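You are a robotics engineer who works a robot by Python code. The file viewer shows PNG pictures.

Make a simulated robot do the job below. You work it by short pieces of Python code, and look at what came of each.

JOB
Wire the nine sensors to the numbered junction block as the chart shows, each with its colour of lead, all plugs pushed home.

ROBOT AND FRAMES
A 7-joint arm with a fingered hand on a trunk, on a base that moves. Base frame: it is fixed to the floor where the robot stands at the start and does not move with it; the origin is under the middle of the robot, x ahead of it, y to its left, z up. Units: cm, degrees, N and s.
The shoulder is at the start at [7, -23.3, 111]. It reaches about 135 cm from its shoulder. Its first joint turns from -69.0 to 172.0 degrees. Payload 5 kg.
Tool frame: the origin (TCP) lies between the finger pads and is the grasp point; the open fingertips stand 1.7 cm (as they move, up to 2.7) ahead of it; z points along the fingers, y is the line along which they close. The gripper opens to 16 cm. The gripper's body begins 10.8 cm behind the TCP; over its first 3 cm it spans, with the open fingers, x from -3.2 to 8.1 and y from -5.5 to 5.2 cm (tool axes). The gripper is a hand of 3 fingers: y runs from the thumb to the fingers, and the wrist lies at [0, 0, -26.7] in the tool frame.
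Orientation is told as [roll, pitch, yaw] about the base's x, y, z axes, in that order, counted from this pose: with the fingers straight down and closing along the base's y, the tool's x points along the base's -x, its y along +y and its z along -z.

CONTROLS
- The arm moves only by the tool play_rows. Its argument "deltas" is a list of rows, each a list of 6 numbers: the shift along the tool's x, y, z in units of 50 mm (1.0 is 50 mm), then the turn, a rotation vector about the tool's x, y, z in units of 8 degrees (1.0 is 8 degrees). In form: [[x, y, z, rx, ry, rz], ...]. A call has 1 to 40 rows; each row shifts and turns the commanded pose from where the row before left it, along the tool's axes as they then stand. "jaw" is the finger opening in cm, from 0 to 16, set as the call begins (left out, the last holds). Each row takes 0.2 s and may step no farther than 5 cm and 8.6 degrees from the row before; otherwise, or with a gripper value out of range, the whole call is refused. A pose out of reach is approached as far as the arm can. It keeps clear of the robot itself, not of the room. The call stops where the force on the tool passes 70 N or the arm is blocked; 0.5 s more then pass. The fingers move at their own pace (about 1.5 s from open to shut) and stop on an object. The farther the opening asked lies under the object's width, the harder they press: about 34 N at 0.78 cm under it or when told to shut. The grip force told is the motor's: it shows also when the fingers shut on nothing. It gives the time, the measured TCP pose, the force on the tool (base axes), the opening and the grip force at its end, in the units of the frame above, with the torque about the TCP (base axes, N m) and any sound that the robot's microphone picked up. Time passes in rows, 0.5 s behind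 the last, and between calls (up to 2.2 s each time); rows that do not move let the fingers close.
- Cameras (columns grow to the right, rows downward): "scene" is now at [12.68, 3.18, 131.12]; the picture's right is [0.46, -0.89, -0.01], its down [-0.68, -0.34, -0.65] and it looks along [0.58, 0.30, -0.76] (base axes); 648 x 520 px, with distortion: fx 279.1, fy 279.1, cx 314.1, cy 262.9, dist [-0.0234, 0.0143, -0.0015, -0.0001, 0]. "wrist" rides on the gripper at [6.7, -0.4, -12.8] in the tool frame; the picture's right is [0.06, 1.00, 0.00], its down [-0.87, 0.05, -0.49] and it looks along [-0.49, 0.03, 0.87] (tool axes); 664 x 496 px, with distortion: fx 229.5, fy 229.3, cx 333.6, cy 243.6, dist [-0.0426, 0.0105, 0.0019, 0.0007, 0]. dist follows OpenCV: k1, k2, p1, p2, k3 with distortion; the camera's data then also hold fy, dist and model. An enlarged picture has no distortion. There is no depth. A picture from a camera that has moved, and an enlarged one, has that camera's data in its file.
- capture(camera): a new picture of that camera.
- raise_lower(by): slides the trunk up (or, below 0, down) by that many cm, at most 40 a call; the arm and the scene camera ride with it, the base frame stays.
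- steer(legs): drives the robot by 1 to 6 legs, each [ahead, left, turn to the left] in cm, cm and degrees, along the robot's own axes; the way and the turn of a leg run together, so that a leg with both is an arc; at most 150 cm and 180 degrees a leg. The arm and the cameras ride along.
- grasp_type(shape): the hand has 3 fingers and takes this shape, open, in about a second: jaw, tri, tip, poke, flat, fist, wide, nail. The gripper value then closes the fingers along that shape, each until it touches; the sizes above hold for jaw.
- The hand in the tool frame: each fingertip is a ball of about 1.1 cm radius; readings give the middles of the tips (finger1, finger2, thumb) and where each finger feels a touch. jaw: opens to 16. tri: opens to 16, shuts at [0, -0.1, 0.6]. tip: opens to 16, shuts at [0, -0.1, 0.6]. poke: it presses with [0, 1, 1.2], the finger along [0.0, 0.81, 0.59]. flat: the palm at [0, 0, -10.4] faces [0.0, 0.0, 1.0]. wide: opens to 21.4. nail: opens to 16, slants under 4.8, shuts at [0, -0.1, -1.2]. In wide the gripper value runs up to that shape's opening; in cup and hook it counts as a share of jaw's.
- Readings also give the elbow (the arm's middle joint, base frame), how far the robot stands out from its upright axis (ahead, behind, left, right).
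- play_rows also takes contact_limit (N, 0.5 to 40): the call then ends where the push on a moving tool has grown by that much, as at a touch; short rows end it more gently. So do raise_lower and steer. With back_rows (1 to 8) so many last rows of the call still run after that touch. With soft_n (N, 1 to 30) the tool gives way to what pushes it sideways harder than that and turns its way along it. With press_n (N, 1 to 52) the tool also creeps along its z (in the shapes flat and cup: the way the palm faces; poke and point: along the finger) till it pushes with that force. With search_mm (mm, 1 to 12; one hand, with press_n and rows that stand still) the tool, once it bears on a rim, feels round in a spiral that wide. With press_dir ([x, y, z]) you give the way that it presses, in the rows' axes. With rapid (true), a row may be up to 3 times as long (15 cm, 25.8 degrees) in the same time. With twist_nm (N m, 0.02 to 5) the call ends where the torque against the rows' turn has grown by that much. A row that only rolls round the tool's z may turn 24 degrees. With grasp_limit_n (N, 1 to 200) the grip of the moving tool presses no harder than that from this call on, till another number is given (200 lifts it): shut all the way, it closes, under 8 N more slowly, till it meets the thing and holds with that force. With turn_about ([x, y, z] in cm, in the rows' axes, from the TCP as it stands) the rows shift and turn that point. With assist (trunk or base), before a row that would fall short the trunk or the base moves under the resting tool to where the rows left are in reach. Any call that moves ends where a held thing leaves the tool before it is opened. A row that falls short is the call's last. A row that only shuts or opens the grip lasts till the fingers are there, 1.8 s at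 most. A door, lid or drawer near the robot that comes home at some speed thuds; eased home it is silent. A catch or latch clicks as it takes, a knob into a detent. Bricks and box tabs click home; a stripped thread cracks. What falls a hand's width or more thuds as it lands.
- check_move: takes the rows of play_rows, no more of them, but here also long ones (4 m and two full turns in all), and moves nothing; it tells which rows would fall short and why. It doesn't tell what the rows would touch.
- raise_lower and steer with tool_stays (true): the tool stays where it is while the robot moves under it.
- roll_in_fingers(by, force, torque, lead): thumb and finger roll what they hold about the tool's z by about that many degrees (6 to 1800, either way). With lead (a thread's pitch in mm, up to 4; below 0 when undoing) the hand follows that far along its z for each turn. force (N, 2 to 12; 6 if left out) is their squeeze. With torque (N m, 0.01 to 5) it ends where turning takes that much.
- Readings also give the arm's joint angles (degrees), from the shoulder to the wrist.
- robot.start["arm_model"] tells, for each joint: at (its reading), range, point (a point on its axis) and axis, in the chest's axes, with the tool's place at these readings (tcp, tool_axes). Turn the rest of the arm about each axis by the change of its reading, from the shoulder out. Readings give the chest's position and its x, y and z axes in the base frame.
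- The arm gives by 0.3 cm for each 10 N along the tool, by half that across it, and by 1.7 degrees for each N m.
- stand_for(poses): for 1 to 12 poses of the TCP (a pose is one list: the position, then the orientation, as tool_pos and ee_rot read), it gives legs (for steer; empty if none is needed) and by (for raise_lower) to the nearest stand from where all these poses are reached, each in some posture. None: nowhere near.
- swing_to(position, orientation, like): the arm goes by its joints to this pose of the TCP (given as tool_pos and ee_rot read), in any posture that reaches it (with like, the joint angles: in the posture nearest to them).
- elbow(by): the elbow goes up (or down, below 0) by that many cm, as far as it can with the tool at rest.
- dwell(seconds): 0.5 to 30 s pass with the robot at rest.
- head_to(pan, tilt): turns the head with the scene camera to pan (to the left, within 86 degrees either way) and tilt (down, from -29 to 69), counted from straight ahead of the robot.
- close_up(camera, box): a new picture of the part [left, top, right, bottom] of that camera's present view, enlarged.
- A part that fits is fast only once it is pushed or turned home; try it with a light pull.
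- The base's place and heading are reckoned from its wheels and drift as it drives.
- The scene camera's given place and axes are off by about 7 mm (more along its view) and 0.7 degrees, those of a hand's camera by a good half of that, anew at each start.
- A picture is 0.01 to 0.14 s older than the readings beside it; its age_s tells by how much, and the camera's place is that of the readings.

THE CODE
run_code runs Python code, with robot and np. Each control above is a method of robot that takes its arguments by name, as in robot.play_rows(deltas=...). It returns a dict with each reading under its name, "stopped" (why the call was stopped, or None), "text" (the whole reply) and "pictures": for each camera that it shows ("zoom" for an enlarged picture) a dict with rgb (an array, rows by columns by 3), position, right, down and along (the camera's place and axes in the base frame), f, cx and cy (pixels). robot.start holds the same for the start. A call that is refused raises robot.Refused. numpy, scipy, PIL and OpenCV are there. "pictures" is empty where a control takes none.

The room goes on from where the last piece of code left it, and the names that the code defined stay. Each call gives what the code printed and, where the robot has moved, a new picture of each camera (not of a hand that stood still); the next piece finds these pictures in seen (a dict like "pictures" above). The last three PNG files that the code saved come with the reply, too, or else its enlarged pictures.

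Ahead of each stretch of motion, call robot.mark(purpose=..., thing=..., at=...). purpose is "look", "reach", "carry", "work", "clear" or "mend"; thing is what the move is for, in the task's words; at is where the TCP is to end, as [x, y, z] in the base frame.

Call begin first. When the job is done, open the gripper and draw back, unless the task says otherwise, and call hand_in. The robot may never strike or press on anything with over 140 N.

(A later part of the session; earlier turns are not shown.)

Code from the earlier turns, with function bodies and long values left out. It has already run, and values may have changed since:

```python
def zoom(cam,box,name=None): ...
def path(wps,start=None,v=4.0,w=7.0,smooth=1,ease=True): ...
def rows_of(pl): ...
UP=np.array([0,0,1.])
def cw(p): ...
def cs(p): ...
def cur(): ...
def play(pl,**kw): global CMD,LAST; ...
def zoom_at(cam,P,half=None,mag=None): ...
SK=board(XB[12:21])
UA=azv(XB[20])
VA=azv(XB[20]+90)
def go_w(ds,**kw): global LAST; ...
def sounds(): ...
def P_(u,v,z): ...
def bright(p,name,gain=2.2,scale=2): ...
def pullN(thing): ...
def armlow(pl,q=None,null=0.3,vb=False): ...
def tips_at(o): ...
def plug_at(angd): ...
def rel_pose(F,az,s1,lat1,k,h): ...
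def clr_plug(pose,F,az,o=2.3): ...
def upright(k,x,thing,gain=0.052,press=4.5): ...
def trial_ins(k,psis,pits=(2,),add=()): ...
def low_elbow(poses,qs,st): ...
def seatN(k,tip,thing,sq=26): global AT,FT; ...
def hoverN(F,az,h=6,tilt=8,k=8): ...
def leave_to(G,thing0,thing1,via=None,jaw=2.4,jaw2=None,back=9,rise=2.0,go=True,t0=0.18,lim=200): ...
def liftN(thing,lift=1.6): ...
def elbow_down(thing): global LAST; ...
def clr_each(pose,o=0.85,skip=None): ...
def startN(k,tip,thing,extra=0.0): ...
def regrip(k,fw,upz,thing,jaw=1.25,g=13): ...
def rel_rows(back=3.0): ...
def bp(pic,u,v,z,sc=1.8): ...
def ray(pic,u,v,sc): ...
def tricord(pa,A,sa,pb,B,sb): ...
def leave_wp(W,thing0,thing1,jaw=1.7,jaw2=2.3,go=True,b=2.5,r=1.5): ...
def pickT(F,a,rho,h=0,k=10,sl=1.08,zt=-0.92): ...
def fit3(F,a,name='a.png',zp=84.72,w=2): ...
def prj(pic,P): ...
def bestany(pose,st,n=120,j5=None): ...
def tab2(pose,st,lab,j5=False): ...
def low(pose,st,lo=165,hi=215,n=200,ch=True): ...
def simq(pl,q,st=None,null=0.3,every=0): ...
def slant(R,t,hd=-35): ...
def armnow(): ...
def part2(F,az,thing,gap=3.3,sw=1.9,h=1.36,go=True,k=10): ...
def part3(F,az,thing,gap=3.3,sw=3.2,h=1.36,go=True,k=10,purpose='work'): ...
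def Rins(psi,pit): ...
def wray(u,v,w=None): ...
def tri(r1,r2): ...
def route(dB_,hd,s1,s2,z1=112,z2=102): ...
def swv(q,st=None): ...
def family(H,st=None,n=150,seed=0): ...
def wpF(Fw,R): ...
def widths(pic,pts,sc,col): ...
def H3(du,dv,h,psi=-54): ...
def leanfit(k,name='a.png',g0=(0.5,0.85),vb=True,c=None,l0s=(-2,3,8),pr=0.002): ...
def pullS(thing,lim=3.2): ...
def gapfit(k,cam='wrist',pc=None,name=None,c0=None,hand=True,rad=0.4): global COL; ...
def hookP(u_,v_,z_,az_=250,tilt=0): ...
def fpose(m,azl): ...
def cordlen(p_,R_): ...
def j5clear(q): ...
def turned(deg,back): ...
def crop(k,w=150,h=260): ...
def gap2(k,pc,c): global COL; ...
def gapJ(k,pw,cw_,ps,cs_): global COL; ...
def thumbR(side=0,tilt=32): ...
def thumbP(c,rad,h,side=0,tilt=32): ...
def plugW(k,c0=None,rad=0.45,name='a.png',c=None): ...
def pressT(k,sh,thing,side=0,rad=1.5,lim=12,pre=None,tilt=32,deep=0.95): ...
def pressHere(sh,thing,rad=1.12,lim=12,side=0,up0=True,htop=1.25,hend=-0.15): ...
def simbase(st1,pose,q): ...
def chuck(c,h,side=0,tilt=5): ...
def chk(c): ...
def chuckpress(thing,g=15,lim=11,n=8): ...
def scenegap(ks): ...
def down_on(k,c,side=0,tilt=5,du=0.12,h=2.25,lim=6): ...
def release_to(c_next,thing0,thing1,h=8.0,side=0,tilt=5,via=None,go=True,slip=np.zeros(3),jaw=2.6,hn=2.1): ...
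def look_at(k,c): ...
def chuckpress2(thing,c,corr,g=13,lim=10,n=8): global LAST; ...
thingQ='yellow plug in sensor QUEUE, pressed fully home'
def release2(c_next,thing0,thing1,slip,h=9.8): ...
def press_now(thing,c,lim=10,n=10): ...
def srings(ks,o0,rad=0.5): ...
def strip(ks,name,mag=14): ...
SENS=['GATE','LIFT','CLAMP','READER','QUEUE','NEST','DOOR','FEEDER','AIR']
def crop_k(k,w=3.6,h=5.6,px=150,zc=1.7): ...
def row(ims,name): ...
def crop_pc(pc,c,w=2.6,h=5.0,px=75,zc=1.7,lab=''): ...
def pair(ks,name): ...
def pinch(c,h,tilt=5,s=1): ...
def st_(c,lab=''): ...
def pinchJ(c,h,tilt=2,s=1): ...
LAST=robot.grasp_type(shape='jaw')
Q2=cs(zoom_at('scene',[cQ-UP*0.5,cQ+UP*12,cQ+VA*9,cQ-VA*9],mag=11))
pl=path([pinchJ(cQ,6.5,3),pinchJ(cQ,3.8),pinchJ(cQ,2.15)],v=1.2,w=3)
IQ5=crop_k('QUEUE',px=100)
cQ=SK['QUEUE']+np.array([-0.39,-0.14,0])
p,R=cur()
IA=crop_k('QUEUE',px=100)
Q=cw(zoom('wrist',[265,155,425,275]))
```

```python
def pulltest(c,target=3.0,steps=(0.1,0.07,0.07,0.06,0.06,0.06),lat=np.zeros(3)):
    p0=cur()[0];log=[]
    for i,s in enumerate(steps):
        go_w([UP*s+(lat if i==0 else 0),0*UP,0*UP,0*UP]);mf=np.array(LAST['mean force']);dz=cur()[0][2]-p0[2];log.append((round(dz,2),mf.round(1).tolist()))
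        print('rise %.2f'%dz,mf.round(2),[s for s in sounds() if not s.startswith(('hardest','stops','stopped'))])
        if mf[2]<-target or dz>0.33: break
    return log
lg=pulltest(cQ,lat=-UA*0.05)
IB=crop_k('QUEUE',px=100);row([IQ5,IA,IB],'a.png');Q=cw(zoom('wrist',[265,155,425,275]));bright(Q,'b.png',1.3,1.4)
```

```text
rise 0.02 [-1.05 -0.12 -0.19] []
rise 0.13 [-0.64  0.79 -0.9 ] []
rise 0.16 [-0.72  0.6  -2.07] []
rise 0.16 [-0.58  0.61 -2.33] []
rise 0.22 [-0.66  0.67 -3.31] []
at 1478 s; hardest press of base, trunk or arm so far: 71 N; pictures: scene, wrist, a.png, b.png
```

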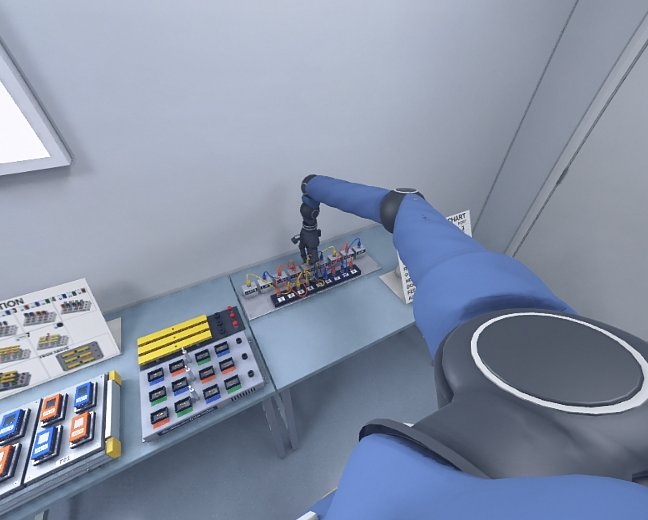

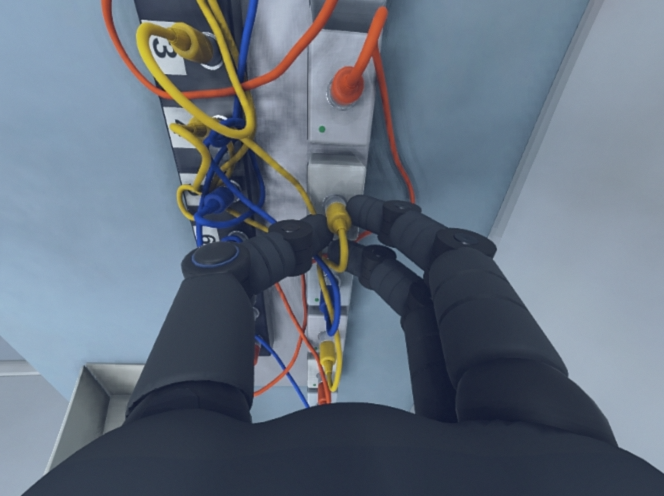

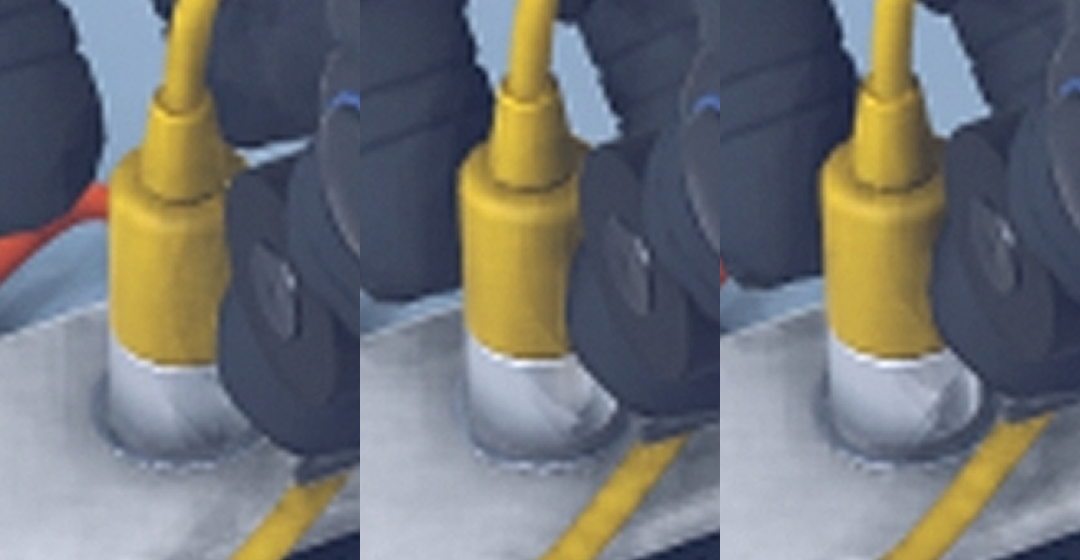

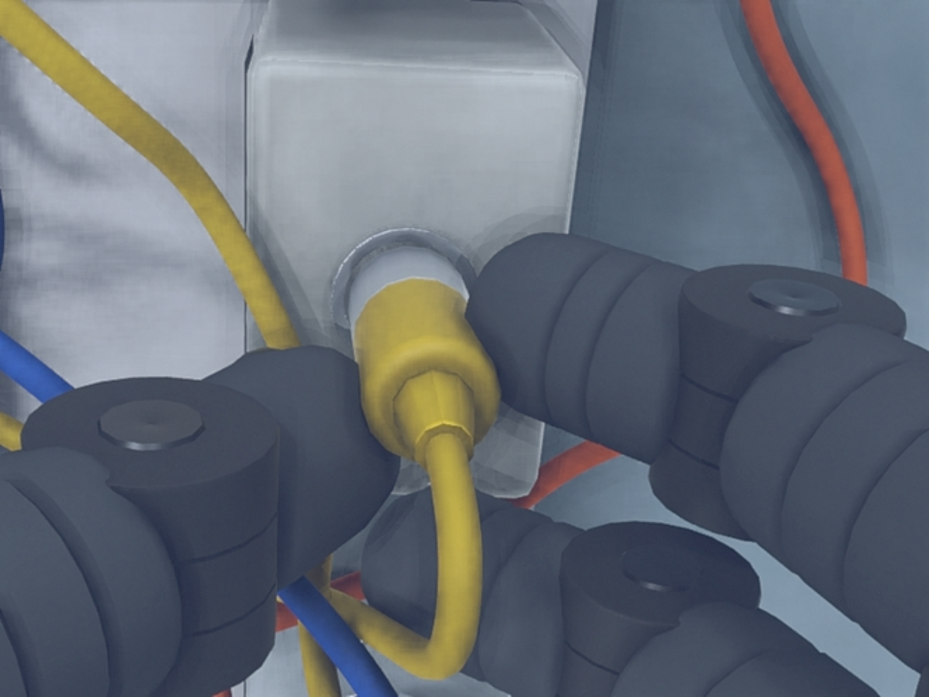

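```python
p,R=cur();robot.mark(purpose='work',thing=thingQ,at=list(map(float,p-UP*0.5)))
go_w([-UP*0.2-UA*0.04,-UP*0.17-UA*0.04]+[-UP*0.13-UA*0.01]*6+[0*UP]*3,grasp_limit_n=20,contact_limit=22);st_(cQ,'pressed')
IC=crop_k('QUEUE',px=100);row([IQ5,IB,IC],'a.png');Q=cw(zoom('wrist',[265,155,425,275]));bright(Q,'b.png',1.3,1.4)
```

```text
pressed t 1480.6 stop False tcp [ 0.04 -0.95  2.06] F [0.4, -1.7, 9.5] [0.68, -1.42, 11.41] open 0.44 grip 7.5 [[1.32, 0.82, 0.74], None, [0.65, -0.36, 0.41]] []
[[1.7, 0.56, 1.32], [1.0, -2.42, 1.5], [-1.11, -0.95, 1.62]]
at 1481 s; hardest press of base, trunk or arm so far: 71 N; pictures: scene, wrist, a.png, b.png
```

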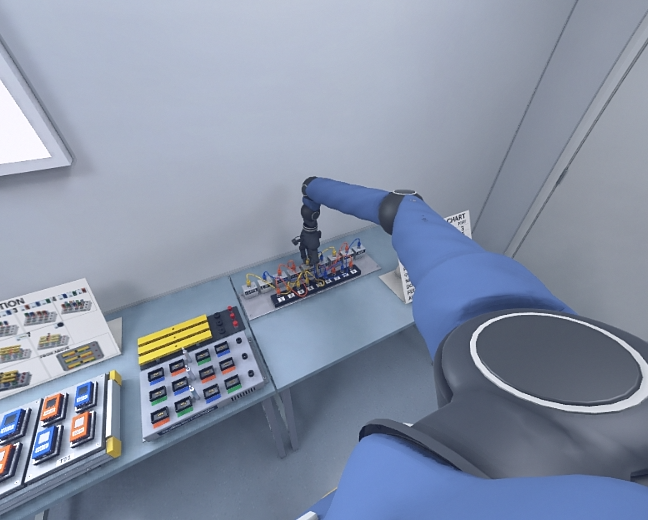

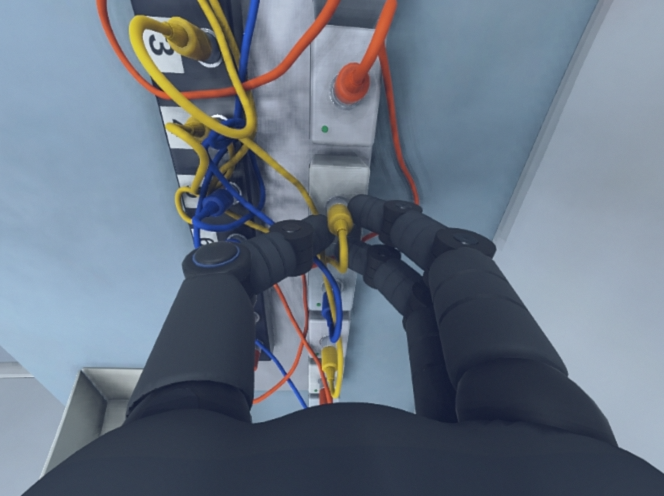

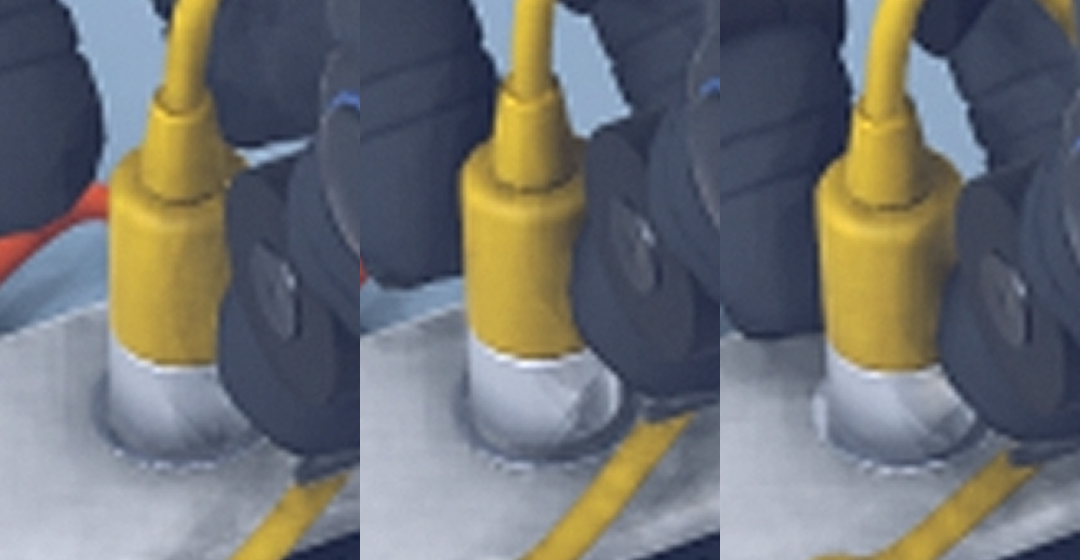

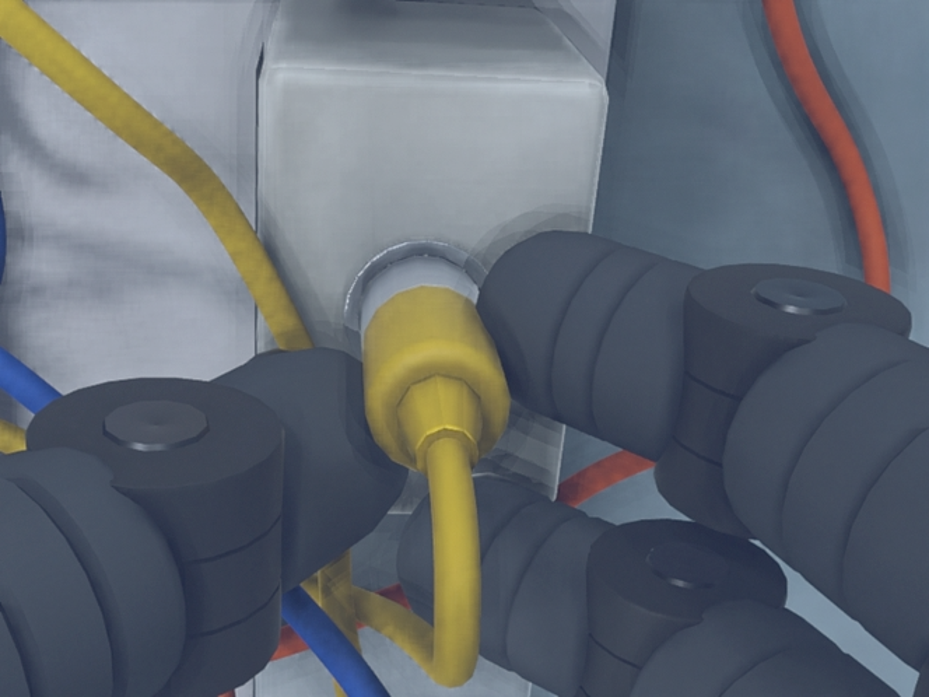

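```python
c8=SK['8']+np.array([-0.3,-0.05,0]);thing8='light pull on the blue plug in port 8'
p,R=cur();p2=p+UA*0.1
rl=[(p,R)]+[(p2+UP*z_,R) for z_ in (0.6,1.7,2.9,4.1,5.3,6.4)]
H=pinchJ(c8,9.0,4)
pl=path([(p2+UP*8.2,thumbR(0,4)),pinchJ(cQ-UA*5-VA*2,10.4,7),pinchJ(c8+VA*3,11.8,7),H],start=rl[-1],v=2.5,w=3)
dn=path([pinchJ(c8,6,2),pinchJ(c8,2.2,2)],start=pl[-1],v=1.5,w=3)
full=rl+pl[1:]+dn[1:];simq(full,LAST['joint angles']);txt=robot.check_move(deltas=rows_of(full))['text'].split('\n')[0];print(len(full),txt)
if 'every row' in txt:
    robot.mark(purpose='clear',thing=thingQ,at=list(map(float,rl[-1][0])))
    go_w([UP*0.15],jaw=2.6,grasp_limit_n=200);st_(cQ,'opened')
    if LAST['opening']<2.0: go_w([0*UP]);st_(cQ,'opened')
    play([cur()]+rl[1:],contact_limit=4)
    Q=cw(zoom('wrist',[245,140,445,290]));bright(Q,'a.png',1.3,1.3)
    if not LAST['stopped'] and abs(LAST['ft_force'][2])<2:
        robot.mark(purpose='reach',thing=thing8,at=list(map(float,dn[-1][0])))
        play(pl,jaw=2.2,contact_limit=4)
        Q=cw(zoom('wrist',[215,110,475,305]));bright(Q,'b.png',1.3,1.6)
        Q2=cs(zoom_at('scene',[c8-UP*0.5,c8+UP*10,cQ+VA*3,c8-VA*7],mag=11));bright(Q2,'c.png',1.3,1.6)
```

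```text
margin 10(j5) chart 17.7 err 0.0 q [  74.   60. -102.   57.  -61.    7.  103.] sw 68
23 every row is in reach
opened t 1481.3 stop False tcp [ 0.01 -0.83  1.88] F [0.2, 0.2, 2.8] None open 2.28 grip 0.0 None []
[[2.2, 0.69, 1.38], [2.23, -2.31, 1.41], [-1.97, -0.78, 1.38]]
t 1484.6 stop None pos [57.25 45.51 98.28] err [-0.1  -0.24 -0.19] ang 0.2 F [0.1, 0.0, -0.7] open 2.6 grip 0.0 q [69.4, 50.4, -73.8, 51.9, -79.5, -10.6, 101.2] elb [15.09, 32.85, 141.72]
    torque: [0.02, -0.02, -0.03] | fingertips: [[1.54, 2.42, 0.65], [-1.55, 2.3, 0.55], [0.01, -2.51, 0.52]] | joints allow a turn about the tool's z of: [70.0, -300.0] | hardest press of base, trunk or arm so far: 71 N | stops so far: 1
t 1492.7 stop None pos [50.67 31.55 97.14] err [-0.02 -0.06  0.14] ang 0.4 F [-0.3, 0.5, -0.9] open 2.14 grip 0.0 q [62.9, 64.2, -72.2, 62.9, -74.4, -7.9, 98.8] elb [6.94, 21.81, 142.6]
    torque: [0.02, 0.04, -0.02] | fingertips: [[1.45, 2.16, 0.71], [-1.52, 2.1, 0.56], [-0.08, -2.18, 0.39]] | joints allow a turn about the tool's z of: [80.0, -280.0] | hardest press of base, trunk or arm so far: 71 N | stops so far: 1
at 1493 s; hardest press of base, trunk or arm so far: 71 N; pictures: scene, wrist, a.png, b.png, c.png
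```

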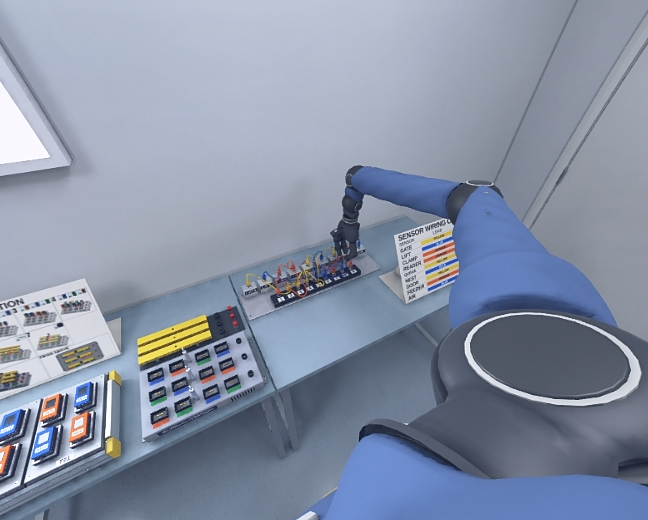

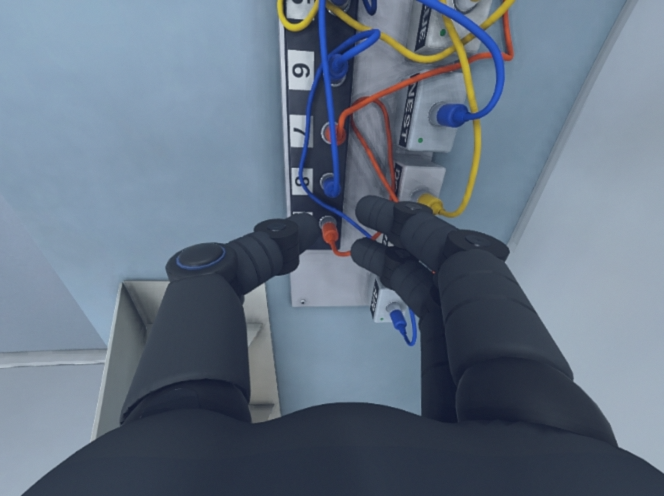

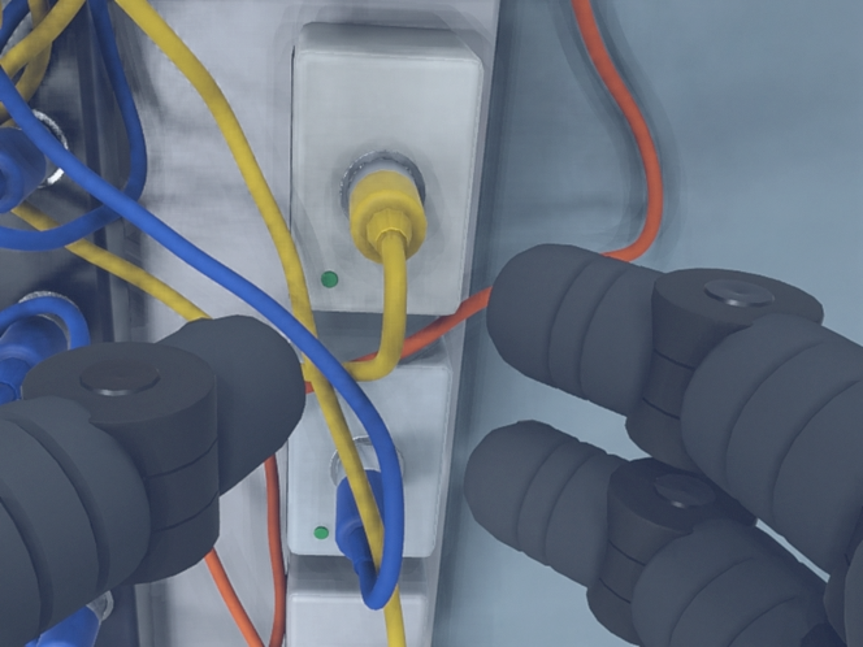

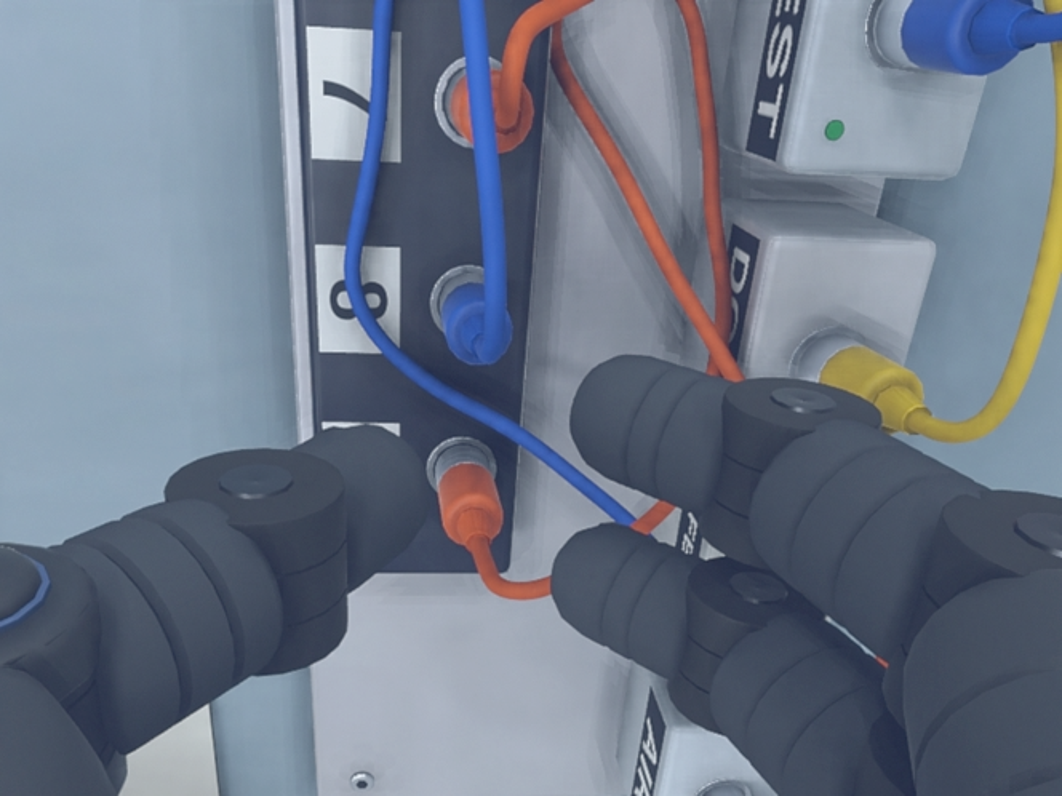

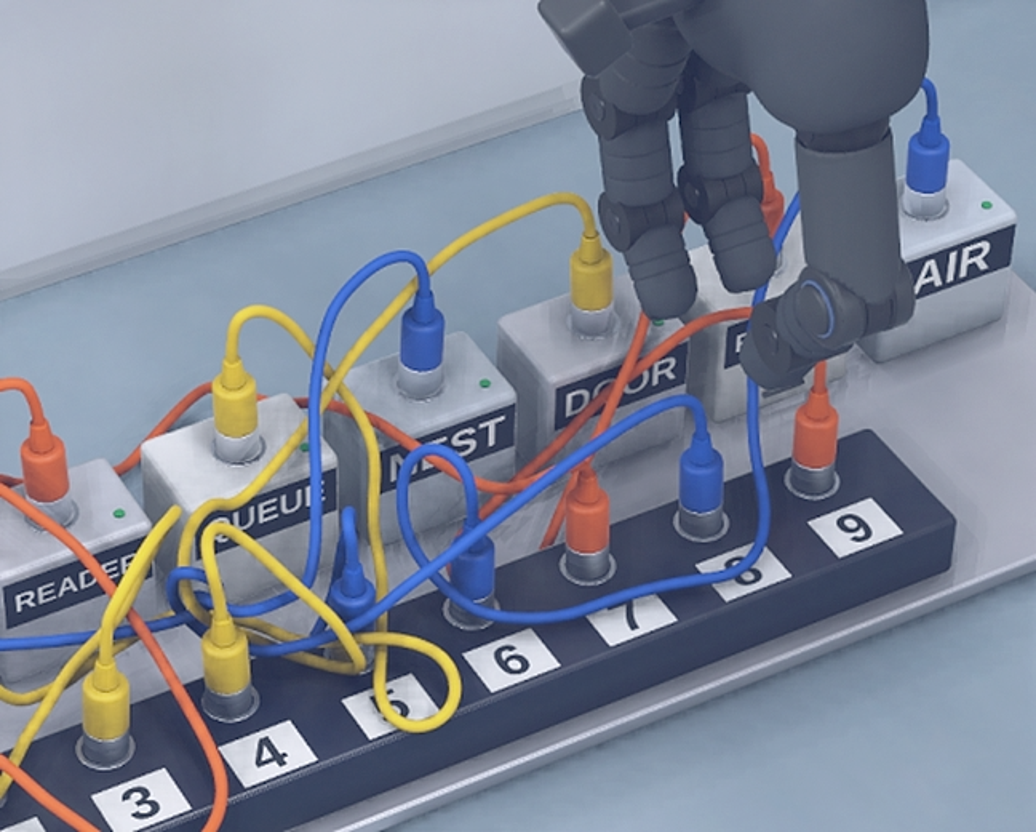

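```python
c_,x_,sh_,I_=plugW('8',c8,rad=0.4,name='a.png')
if np.linalg.norm(c_-c8)<0.35: c8=c_
I80=crop_k('8',px=100)
pl=path([pinchJ(c8,6,2),pinchJ(c8,2.25,2)],v=1.2,w=3)
play(pl,contact_limit=4)
look_at('8',c8)
```

```text
8 ring [-0.24  0.    0.  ] 1816 score 0.42 lean 1.2 3.1 gap 0.29 dv 0.01
t 1495.9 stop None pos [50.65 31.65 90.23] err [-0.13 -0.01 -0.02] ang 0.2 F [0.5, 0.1, -0.4] open 2.14 grip 0.1 q [60.6, 60.0, -75.0, 55.8, -70.6, -6.3, 95.3] elb [8.57, 24.57, 139.67]
    torque: [-0.01, -0.03, 0.0] | fingertips: [[1.45, 2.16, 0.71], [-1.52, 2.1, 0.56], [-0.08, -2.18, 0.39]] | joints allow a turn about the tool's z of: [80.0, -290.0] | hardest press of base, trunk or arm so far: 71 N | stops so far: 1
[[ 2.08  0.71  2.2 ]
 [ 2.02 -2.26  2.35]
 [-2.27 -0.83  2.36]]
ring [-0.31 -0.09  0.  ] 2672
at 1496 s; hardest press of base, trunk or arm so far: 71 N; pictures: scene, wrist, a.png, b.png, c.png
```

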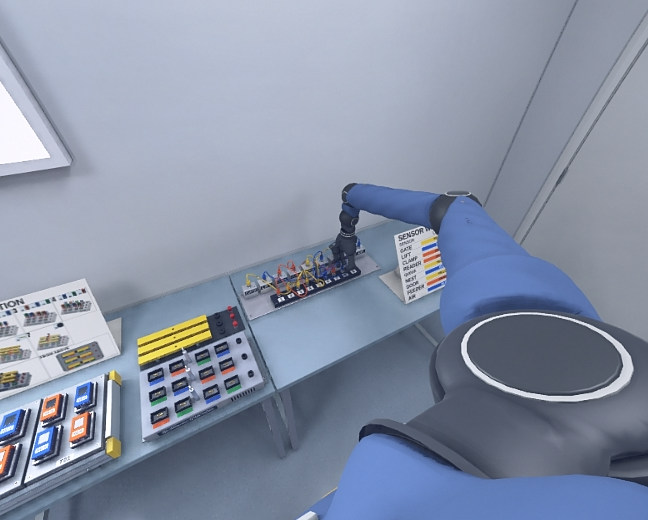

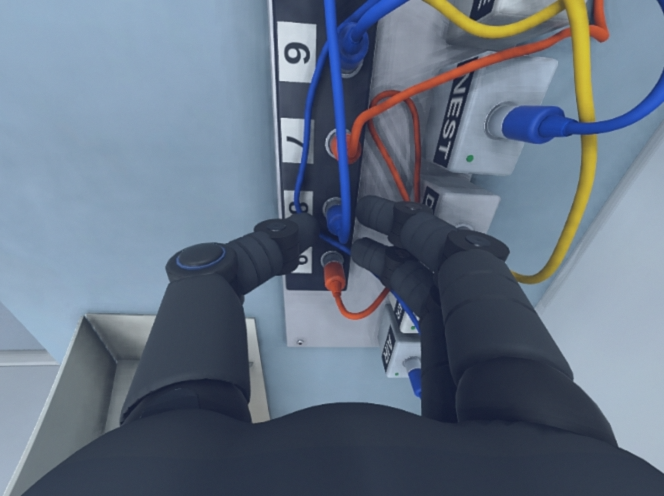

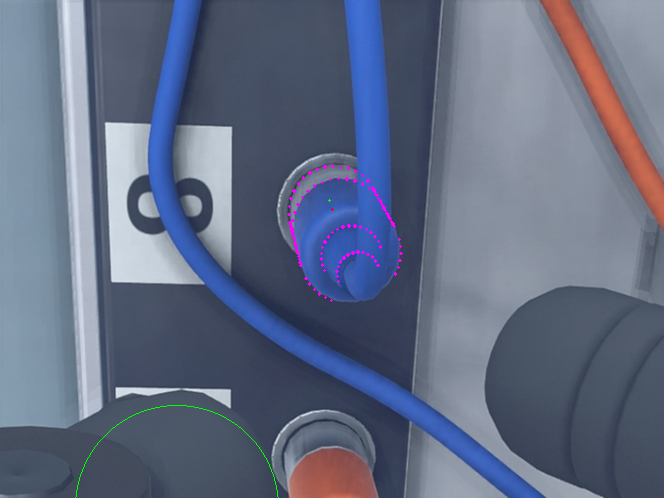

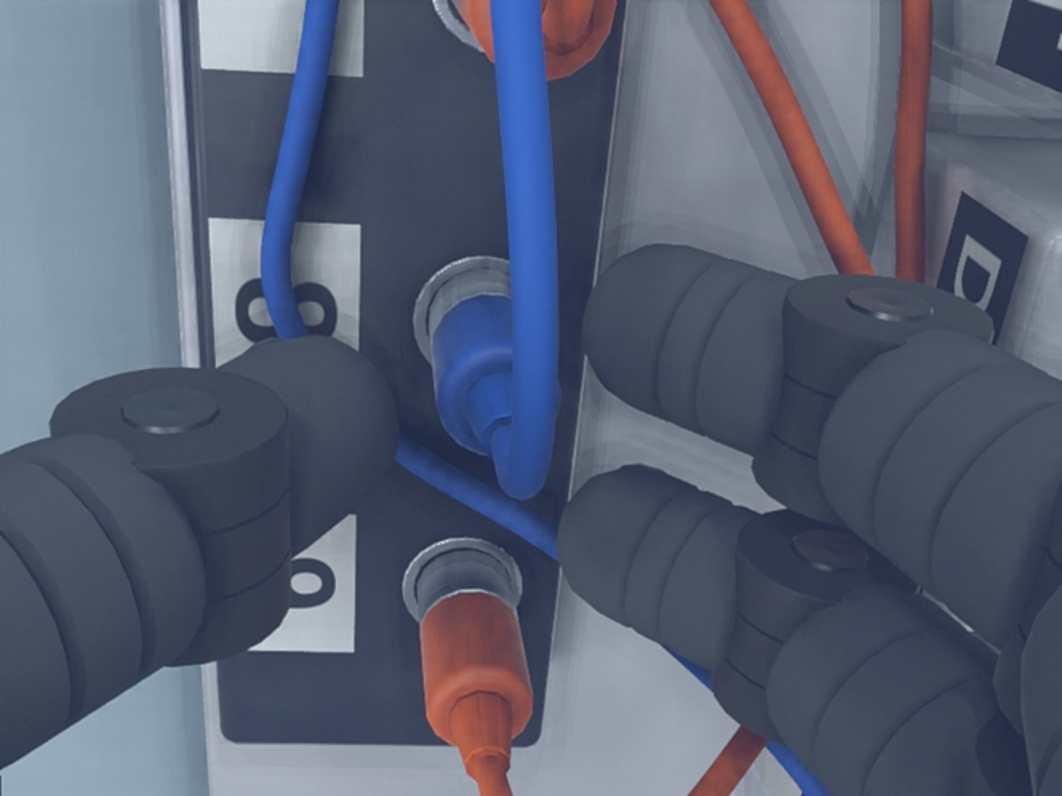

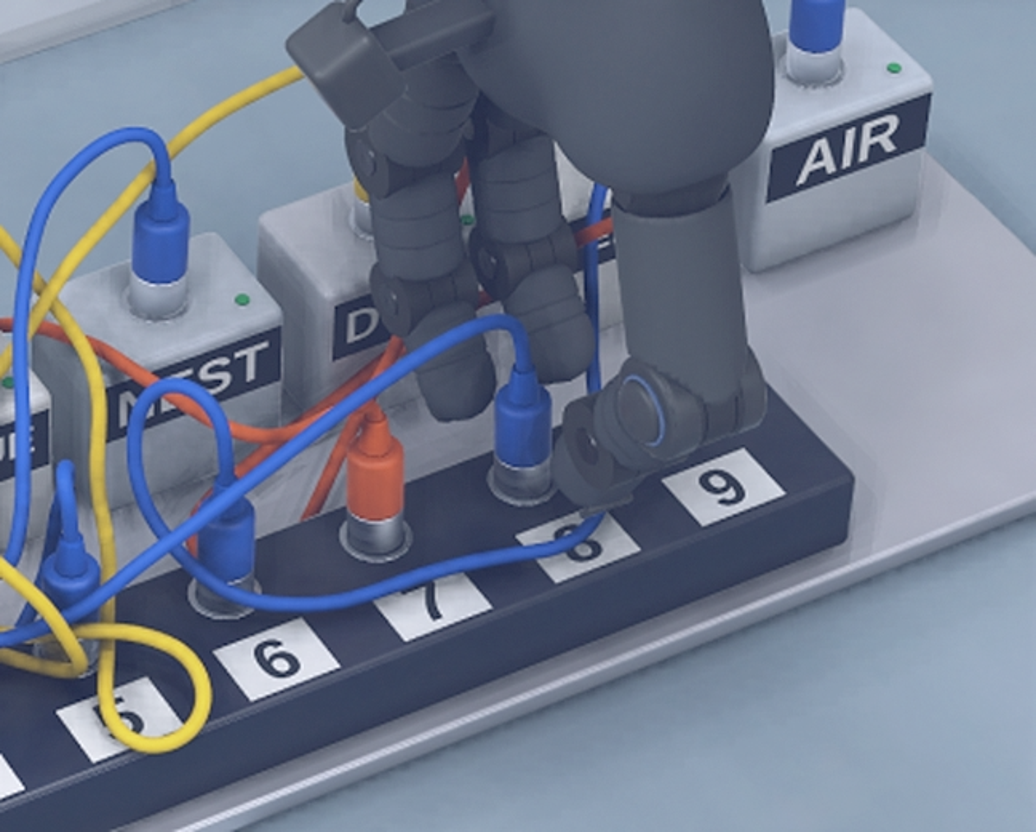

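```python
c8=SK['8']+np.array([-0.31,-0.09,0])
p,R=cur();robot.mark(purpose='work',thing=thing8,at=list(map(float,p+UP*0.15)))
go_w([VA*0.06]+[0*UP]*6,jaw=0.35,grasp_limit_n=12);st_(c8,'closed');print(LAST['fingertips'])
IA=crop_k('8',px=100);ims=[I80,IA]
mf=np.array(LAST['mean force'])
if LAST['grip_force']>6 and np.linalg.norm(mf[:2])<2.0:
    lg=pulltest(c8,steps=(0.2,0.1,0.07,0.06,0.06),lat=np.r_[mf[:2]*0.05,0]);ims.append(crop_k('8',px=100))
row(ims,'a.png');Q=cw(zoom('wrist',[265,155,425,275]));bright(Q,'b.png',1.3,1.4)
```

```text
closed t 1498.4 stop False tcp [-0.04 -0.62  2.85] F [-1.2, -2.0, 1.3] [-1.0, -1.67, 0.52] open 0.42 grip 4.1 [[1.19, 0.77, 0.6], None, [0.37, -0.54, 0.51]] []
[[1.54, 0.89, 2.14], [0.82, -2.12, 2.38], [-1.35, -0.57, 2.46]]
[[1.51, 1.55, 0.77], [-1.5, 0.84, 0.5], [0.05, -1.33, 0.34]]
at 1498 s; hardest press of base, trunk or arm so far: 71 N; pictures: scene, wrist, a.png, b.png
```

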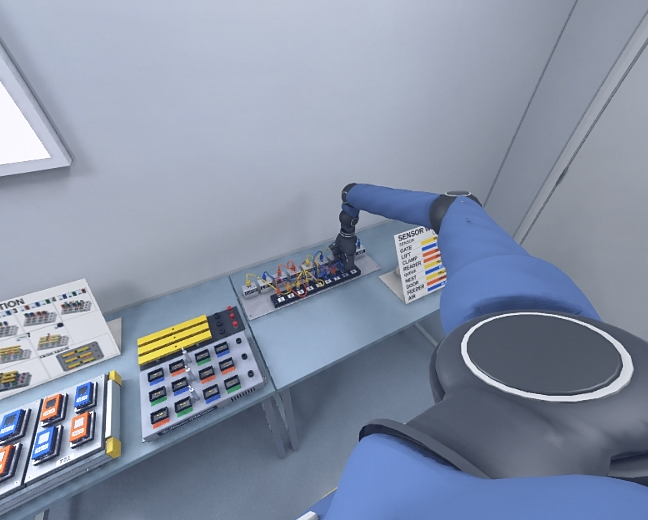

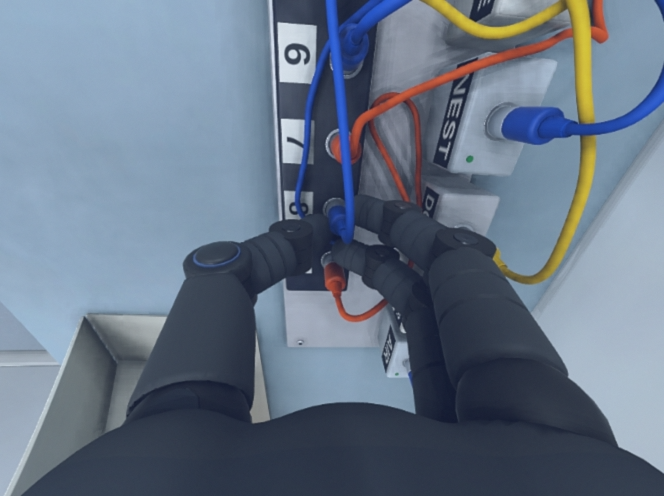

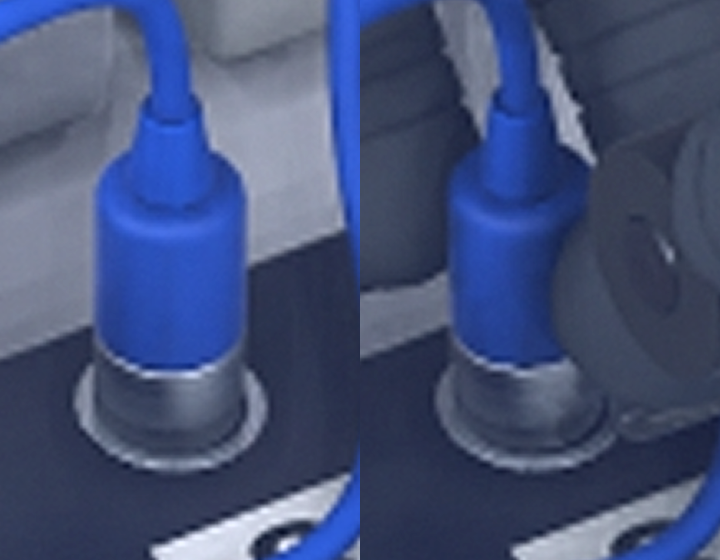

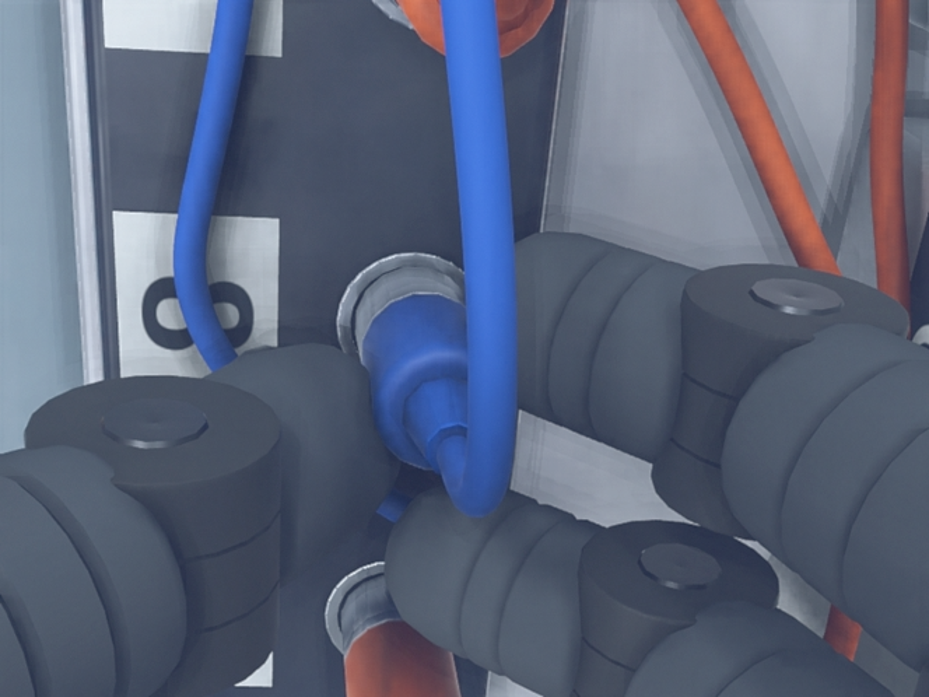

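```python
go_w([np.array([-0.1,-0.16,0.0])]+[0*UP]*4,jaw=0.0,grasp_limit_n=12);st_(c8,'closed');print(LAST['fingertips'])
IA=crop_k('8',px=100);ims=[I80,IA]
mf=np.array(LAST['mean force'])
if LAST['grip_force']>6 and np.linalg.norm(mf[:2])<2.0:
    lg=pulltest(c8,steps=(0.2,0.1,0.07,0.06,0.06),lat=np.r_[mf[:2]*0.06,0]);ims.append(crop_k('8',px=100))
row(ims,'a.png');Q=cw(zoom('wrist',[265,155,425,275]));bright(Q,'b.png',1.3,1.4)
```

```text
closed t 1499.5 stop False tcp [-0.14 -0.66  2.87] F [1.4, 1.6, 2.1] [0.39, 1.22, 1.7] open 0.36 grip 11.6 [[1.2, 0.87, 0.6], None, [0.42, -0.24, 0.47]] []
[[1.43, 0.85, 2.16], [0.39, -2.09, 2.57], [-1.34, -0.63, 2.44]]
[[1.51, 1.55, 0.77], [-1.43, 0.52, 0.32], [0.04, -1.21, 0.38]]
rise 0.06 [ 0.89  1.36 -1.01] []
rise -0.02 [-0.64  1.18 -3.69] []
at 1501 s; hardest press of base, trunk or arm so far: 71 N; pictures: scene, wrist, a.png, b.png
```

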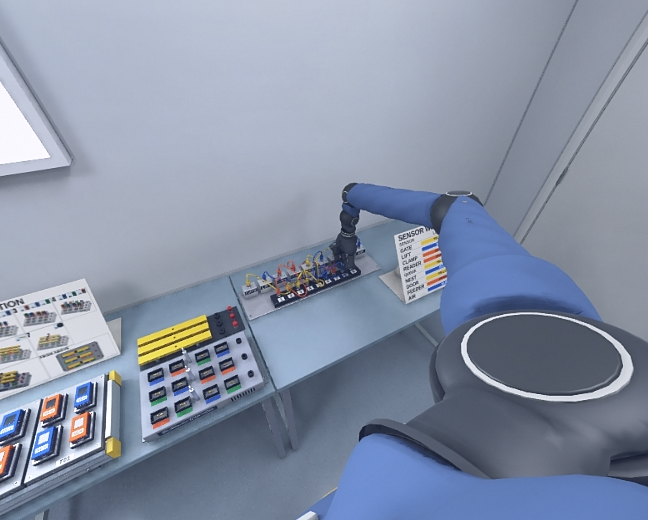

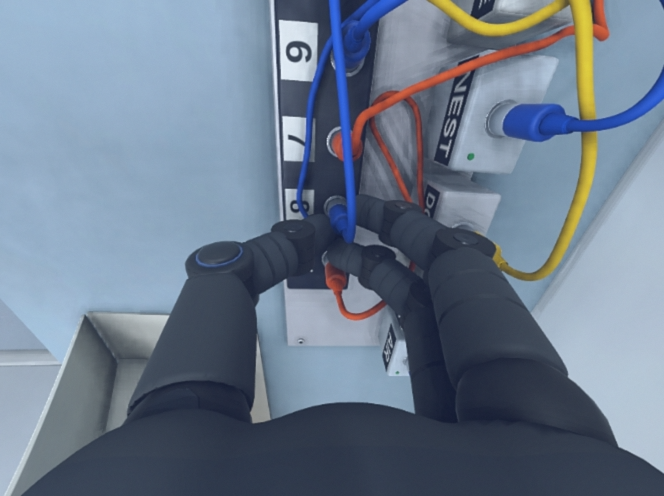

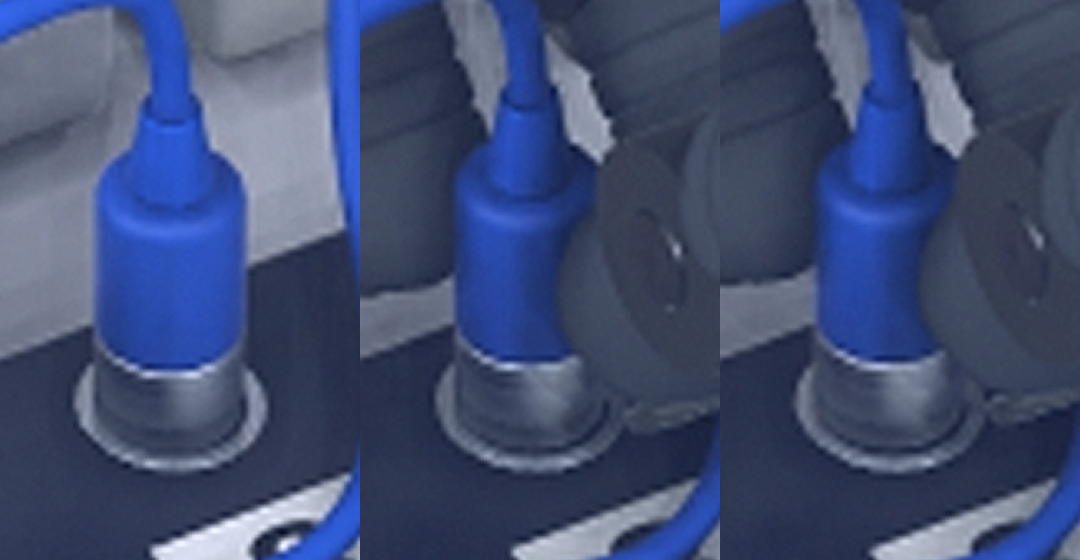

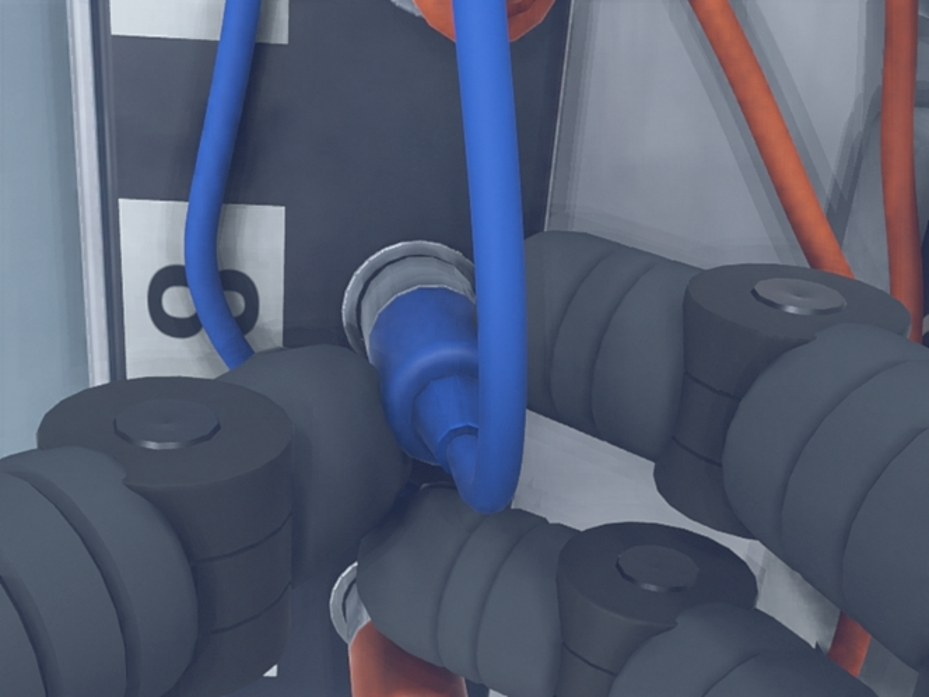

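```python
p,R=cur();robot.mark(purpose='work',thing='blue plug in port 8, pressed fully home',at=list(map(float,p-UP*0.3)))
go_w([-UP*0.2,-UP*0.17]+[-UP*0.12-UA*0.02]*4+[0*UP]*2,contact_limit=16);st_(c8,'pressed')
IC=crop_k('8',px=100)
p,R=cur();robot.mark(purpose='clear',thing='blue plug in port 8',at=list(map(float,p+UP*7.5)))
go_w([0*UP],jaw=2.6,grasp_limit_n=200);st_(c8,'opened')
if LAST['opening']>2.0:
    p,R=cur();p2=p+UA*0.15
    rl=[(p,R)]+[(p2+UP*z_,R) for z_ in (0.6,1.7,2.9,4.1,5.3,6.5,7.6)]
    play(rl,contact_limit=4)
    row([I80,IC,crop_k('8',px=100)],'a.png')
    Q=cw(zoom('wrist',[215,110,475,305]));bright(Q,'b.png',1.3,1.6)
    p,R=cur()
    for (u_,v_,z_,tl) in ((-28,-4,106,35),(-30,0,107,40)):
        Pf=(P_(u_,v_,z_),thumbR(0,tl))
        pl=path([(p+UP*4-UA*1,thumbR(0,8)),(p+UP*7-UA*7+VA*1.5,thumbR(0,16)),Pf],v=3.5,w=5)
        print((u_,v_,z_,tl),len(pl),end=' ');simq(pl,LAST['joint angles']);print(robot.check_move(deltas=rows_of(pl))['text'].split('\n')[0][:200])
```

```text
pressed t 1503.1 stop False tcp [-0.18 -0.63  2.6 ] F [-2.8, -0.1, 12.1] [-2.52, 0.09, 11.85] open 0.37 grip 12.2 [[1.23, 0.93, 0.67], None, [0.48, -0.34, 0.37]] []
[[1.51, 0.85, 1.86], [0.36, -2.06, 2.3], [-1.26, -0.65, 2.16]]
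opened t 1505.2 stop False tcp [-0.26 -0.61  2.69] F [-0.8, 0.3, -0.1] [-0.13, 0.32, -0.36] open 2.73 grip 0.0 None []
[[2.14, 0.88, 2.22], [2.12, -2.08, 2.14], [-2.7, -0.66, 2.08]]
t 1508.7 stop None pos [50.53 31.78 97.09] err [-0.03  0.09 -0.6 ] ang 0.5 F [-0.4, -0.8, 0.4] open 2.7 grip 0.0 q [63.9, 62.8, -72.8, 60.6, -76.6, -8.0, 97.6] elb [8.04, 22.98, 142.8]
    torque: [-0.04, -0.05, -0.02] | fingertips: [[1.51, 2.32, 0.62], [-1.48, 2.35, 0.64], [-0.04, -2.47, 0.51]] | joints allow a turn about the tool's z of: [80.0, -280.0] | hardest press of base, trunk or arm so far: 71 N | stops so far: 1
(-28, -4, 106, 35) 10 margin 9(j5) chart 16.5 err 0.0 q [ 54.  95. -84. 122. -31. -31. 115.] sw 67
every row is in reach
(-30, 0, 107, 40) 11 margin 9(j5) chart 16.5 err 0.0 q [ 52.  95. -85. 128. -23. -39. 113.] sw 65
every row is in reach
at 1509 s; hardest press of base, trunk or arm so far: 71 N; pictures: scene, wrist, a.png, b.png
```

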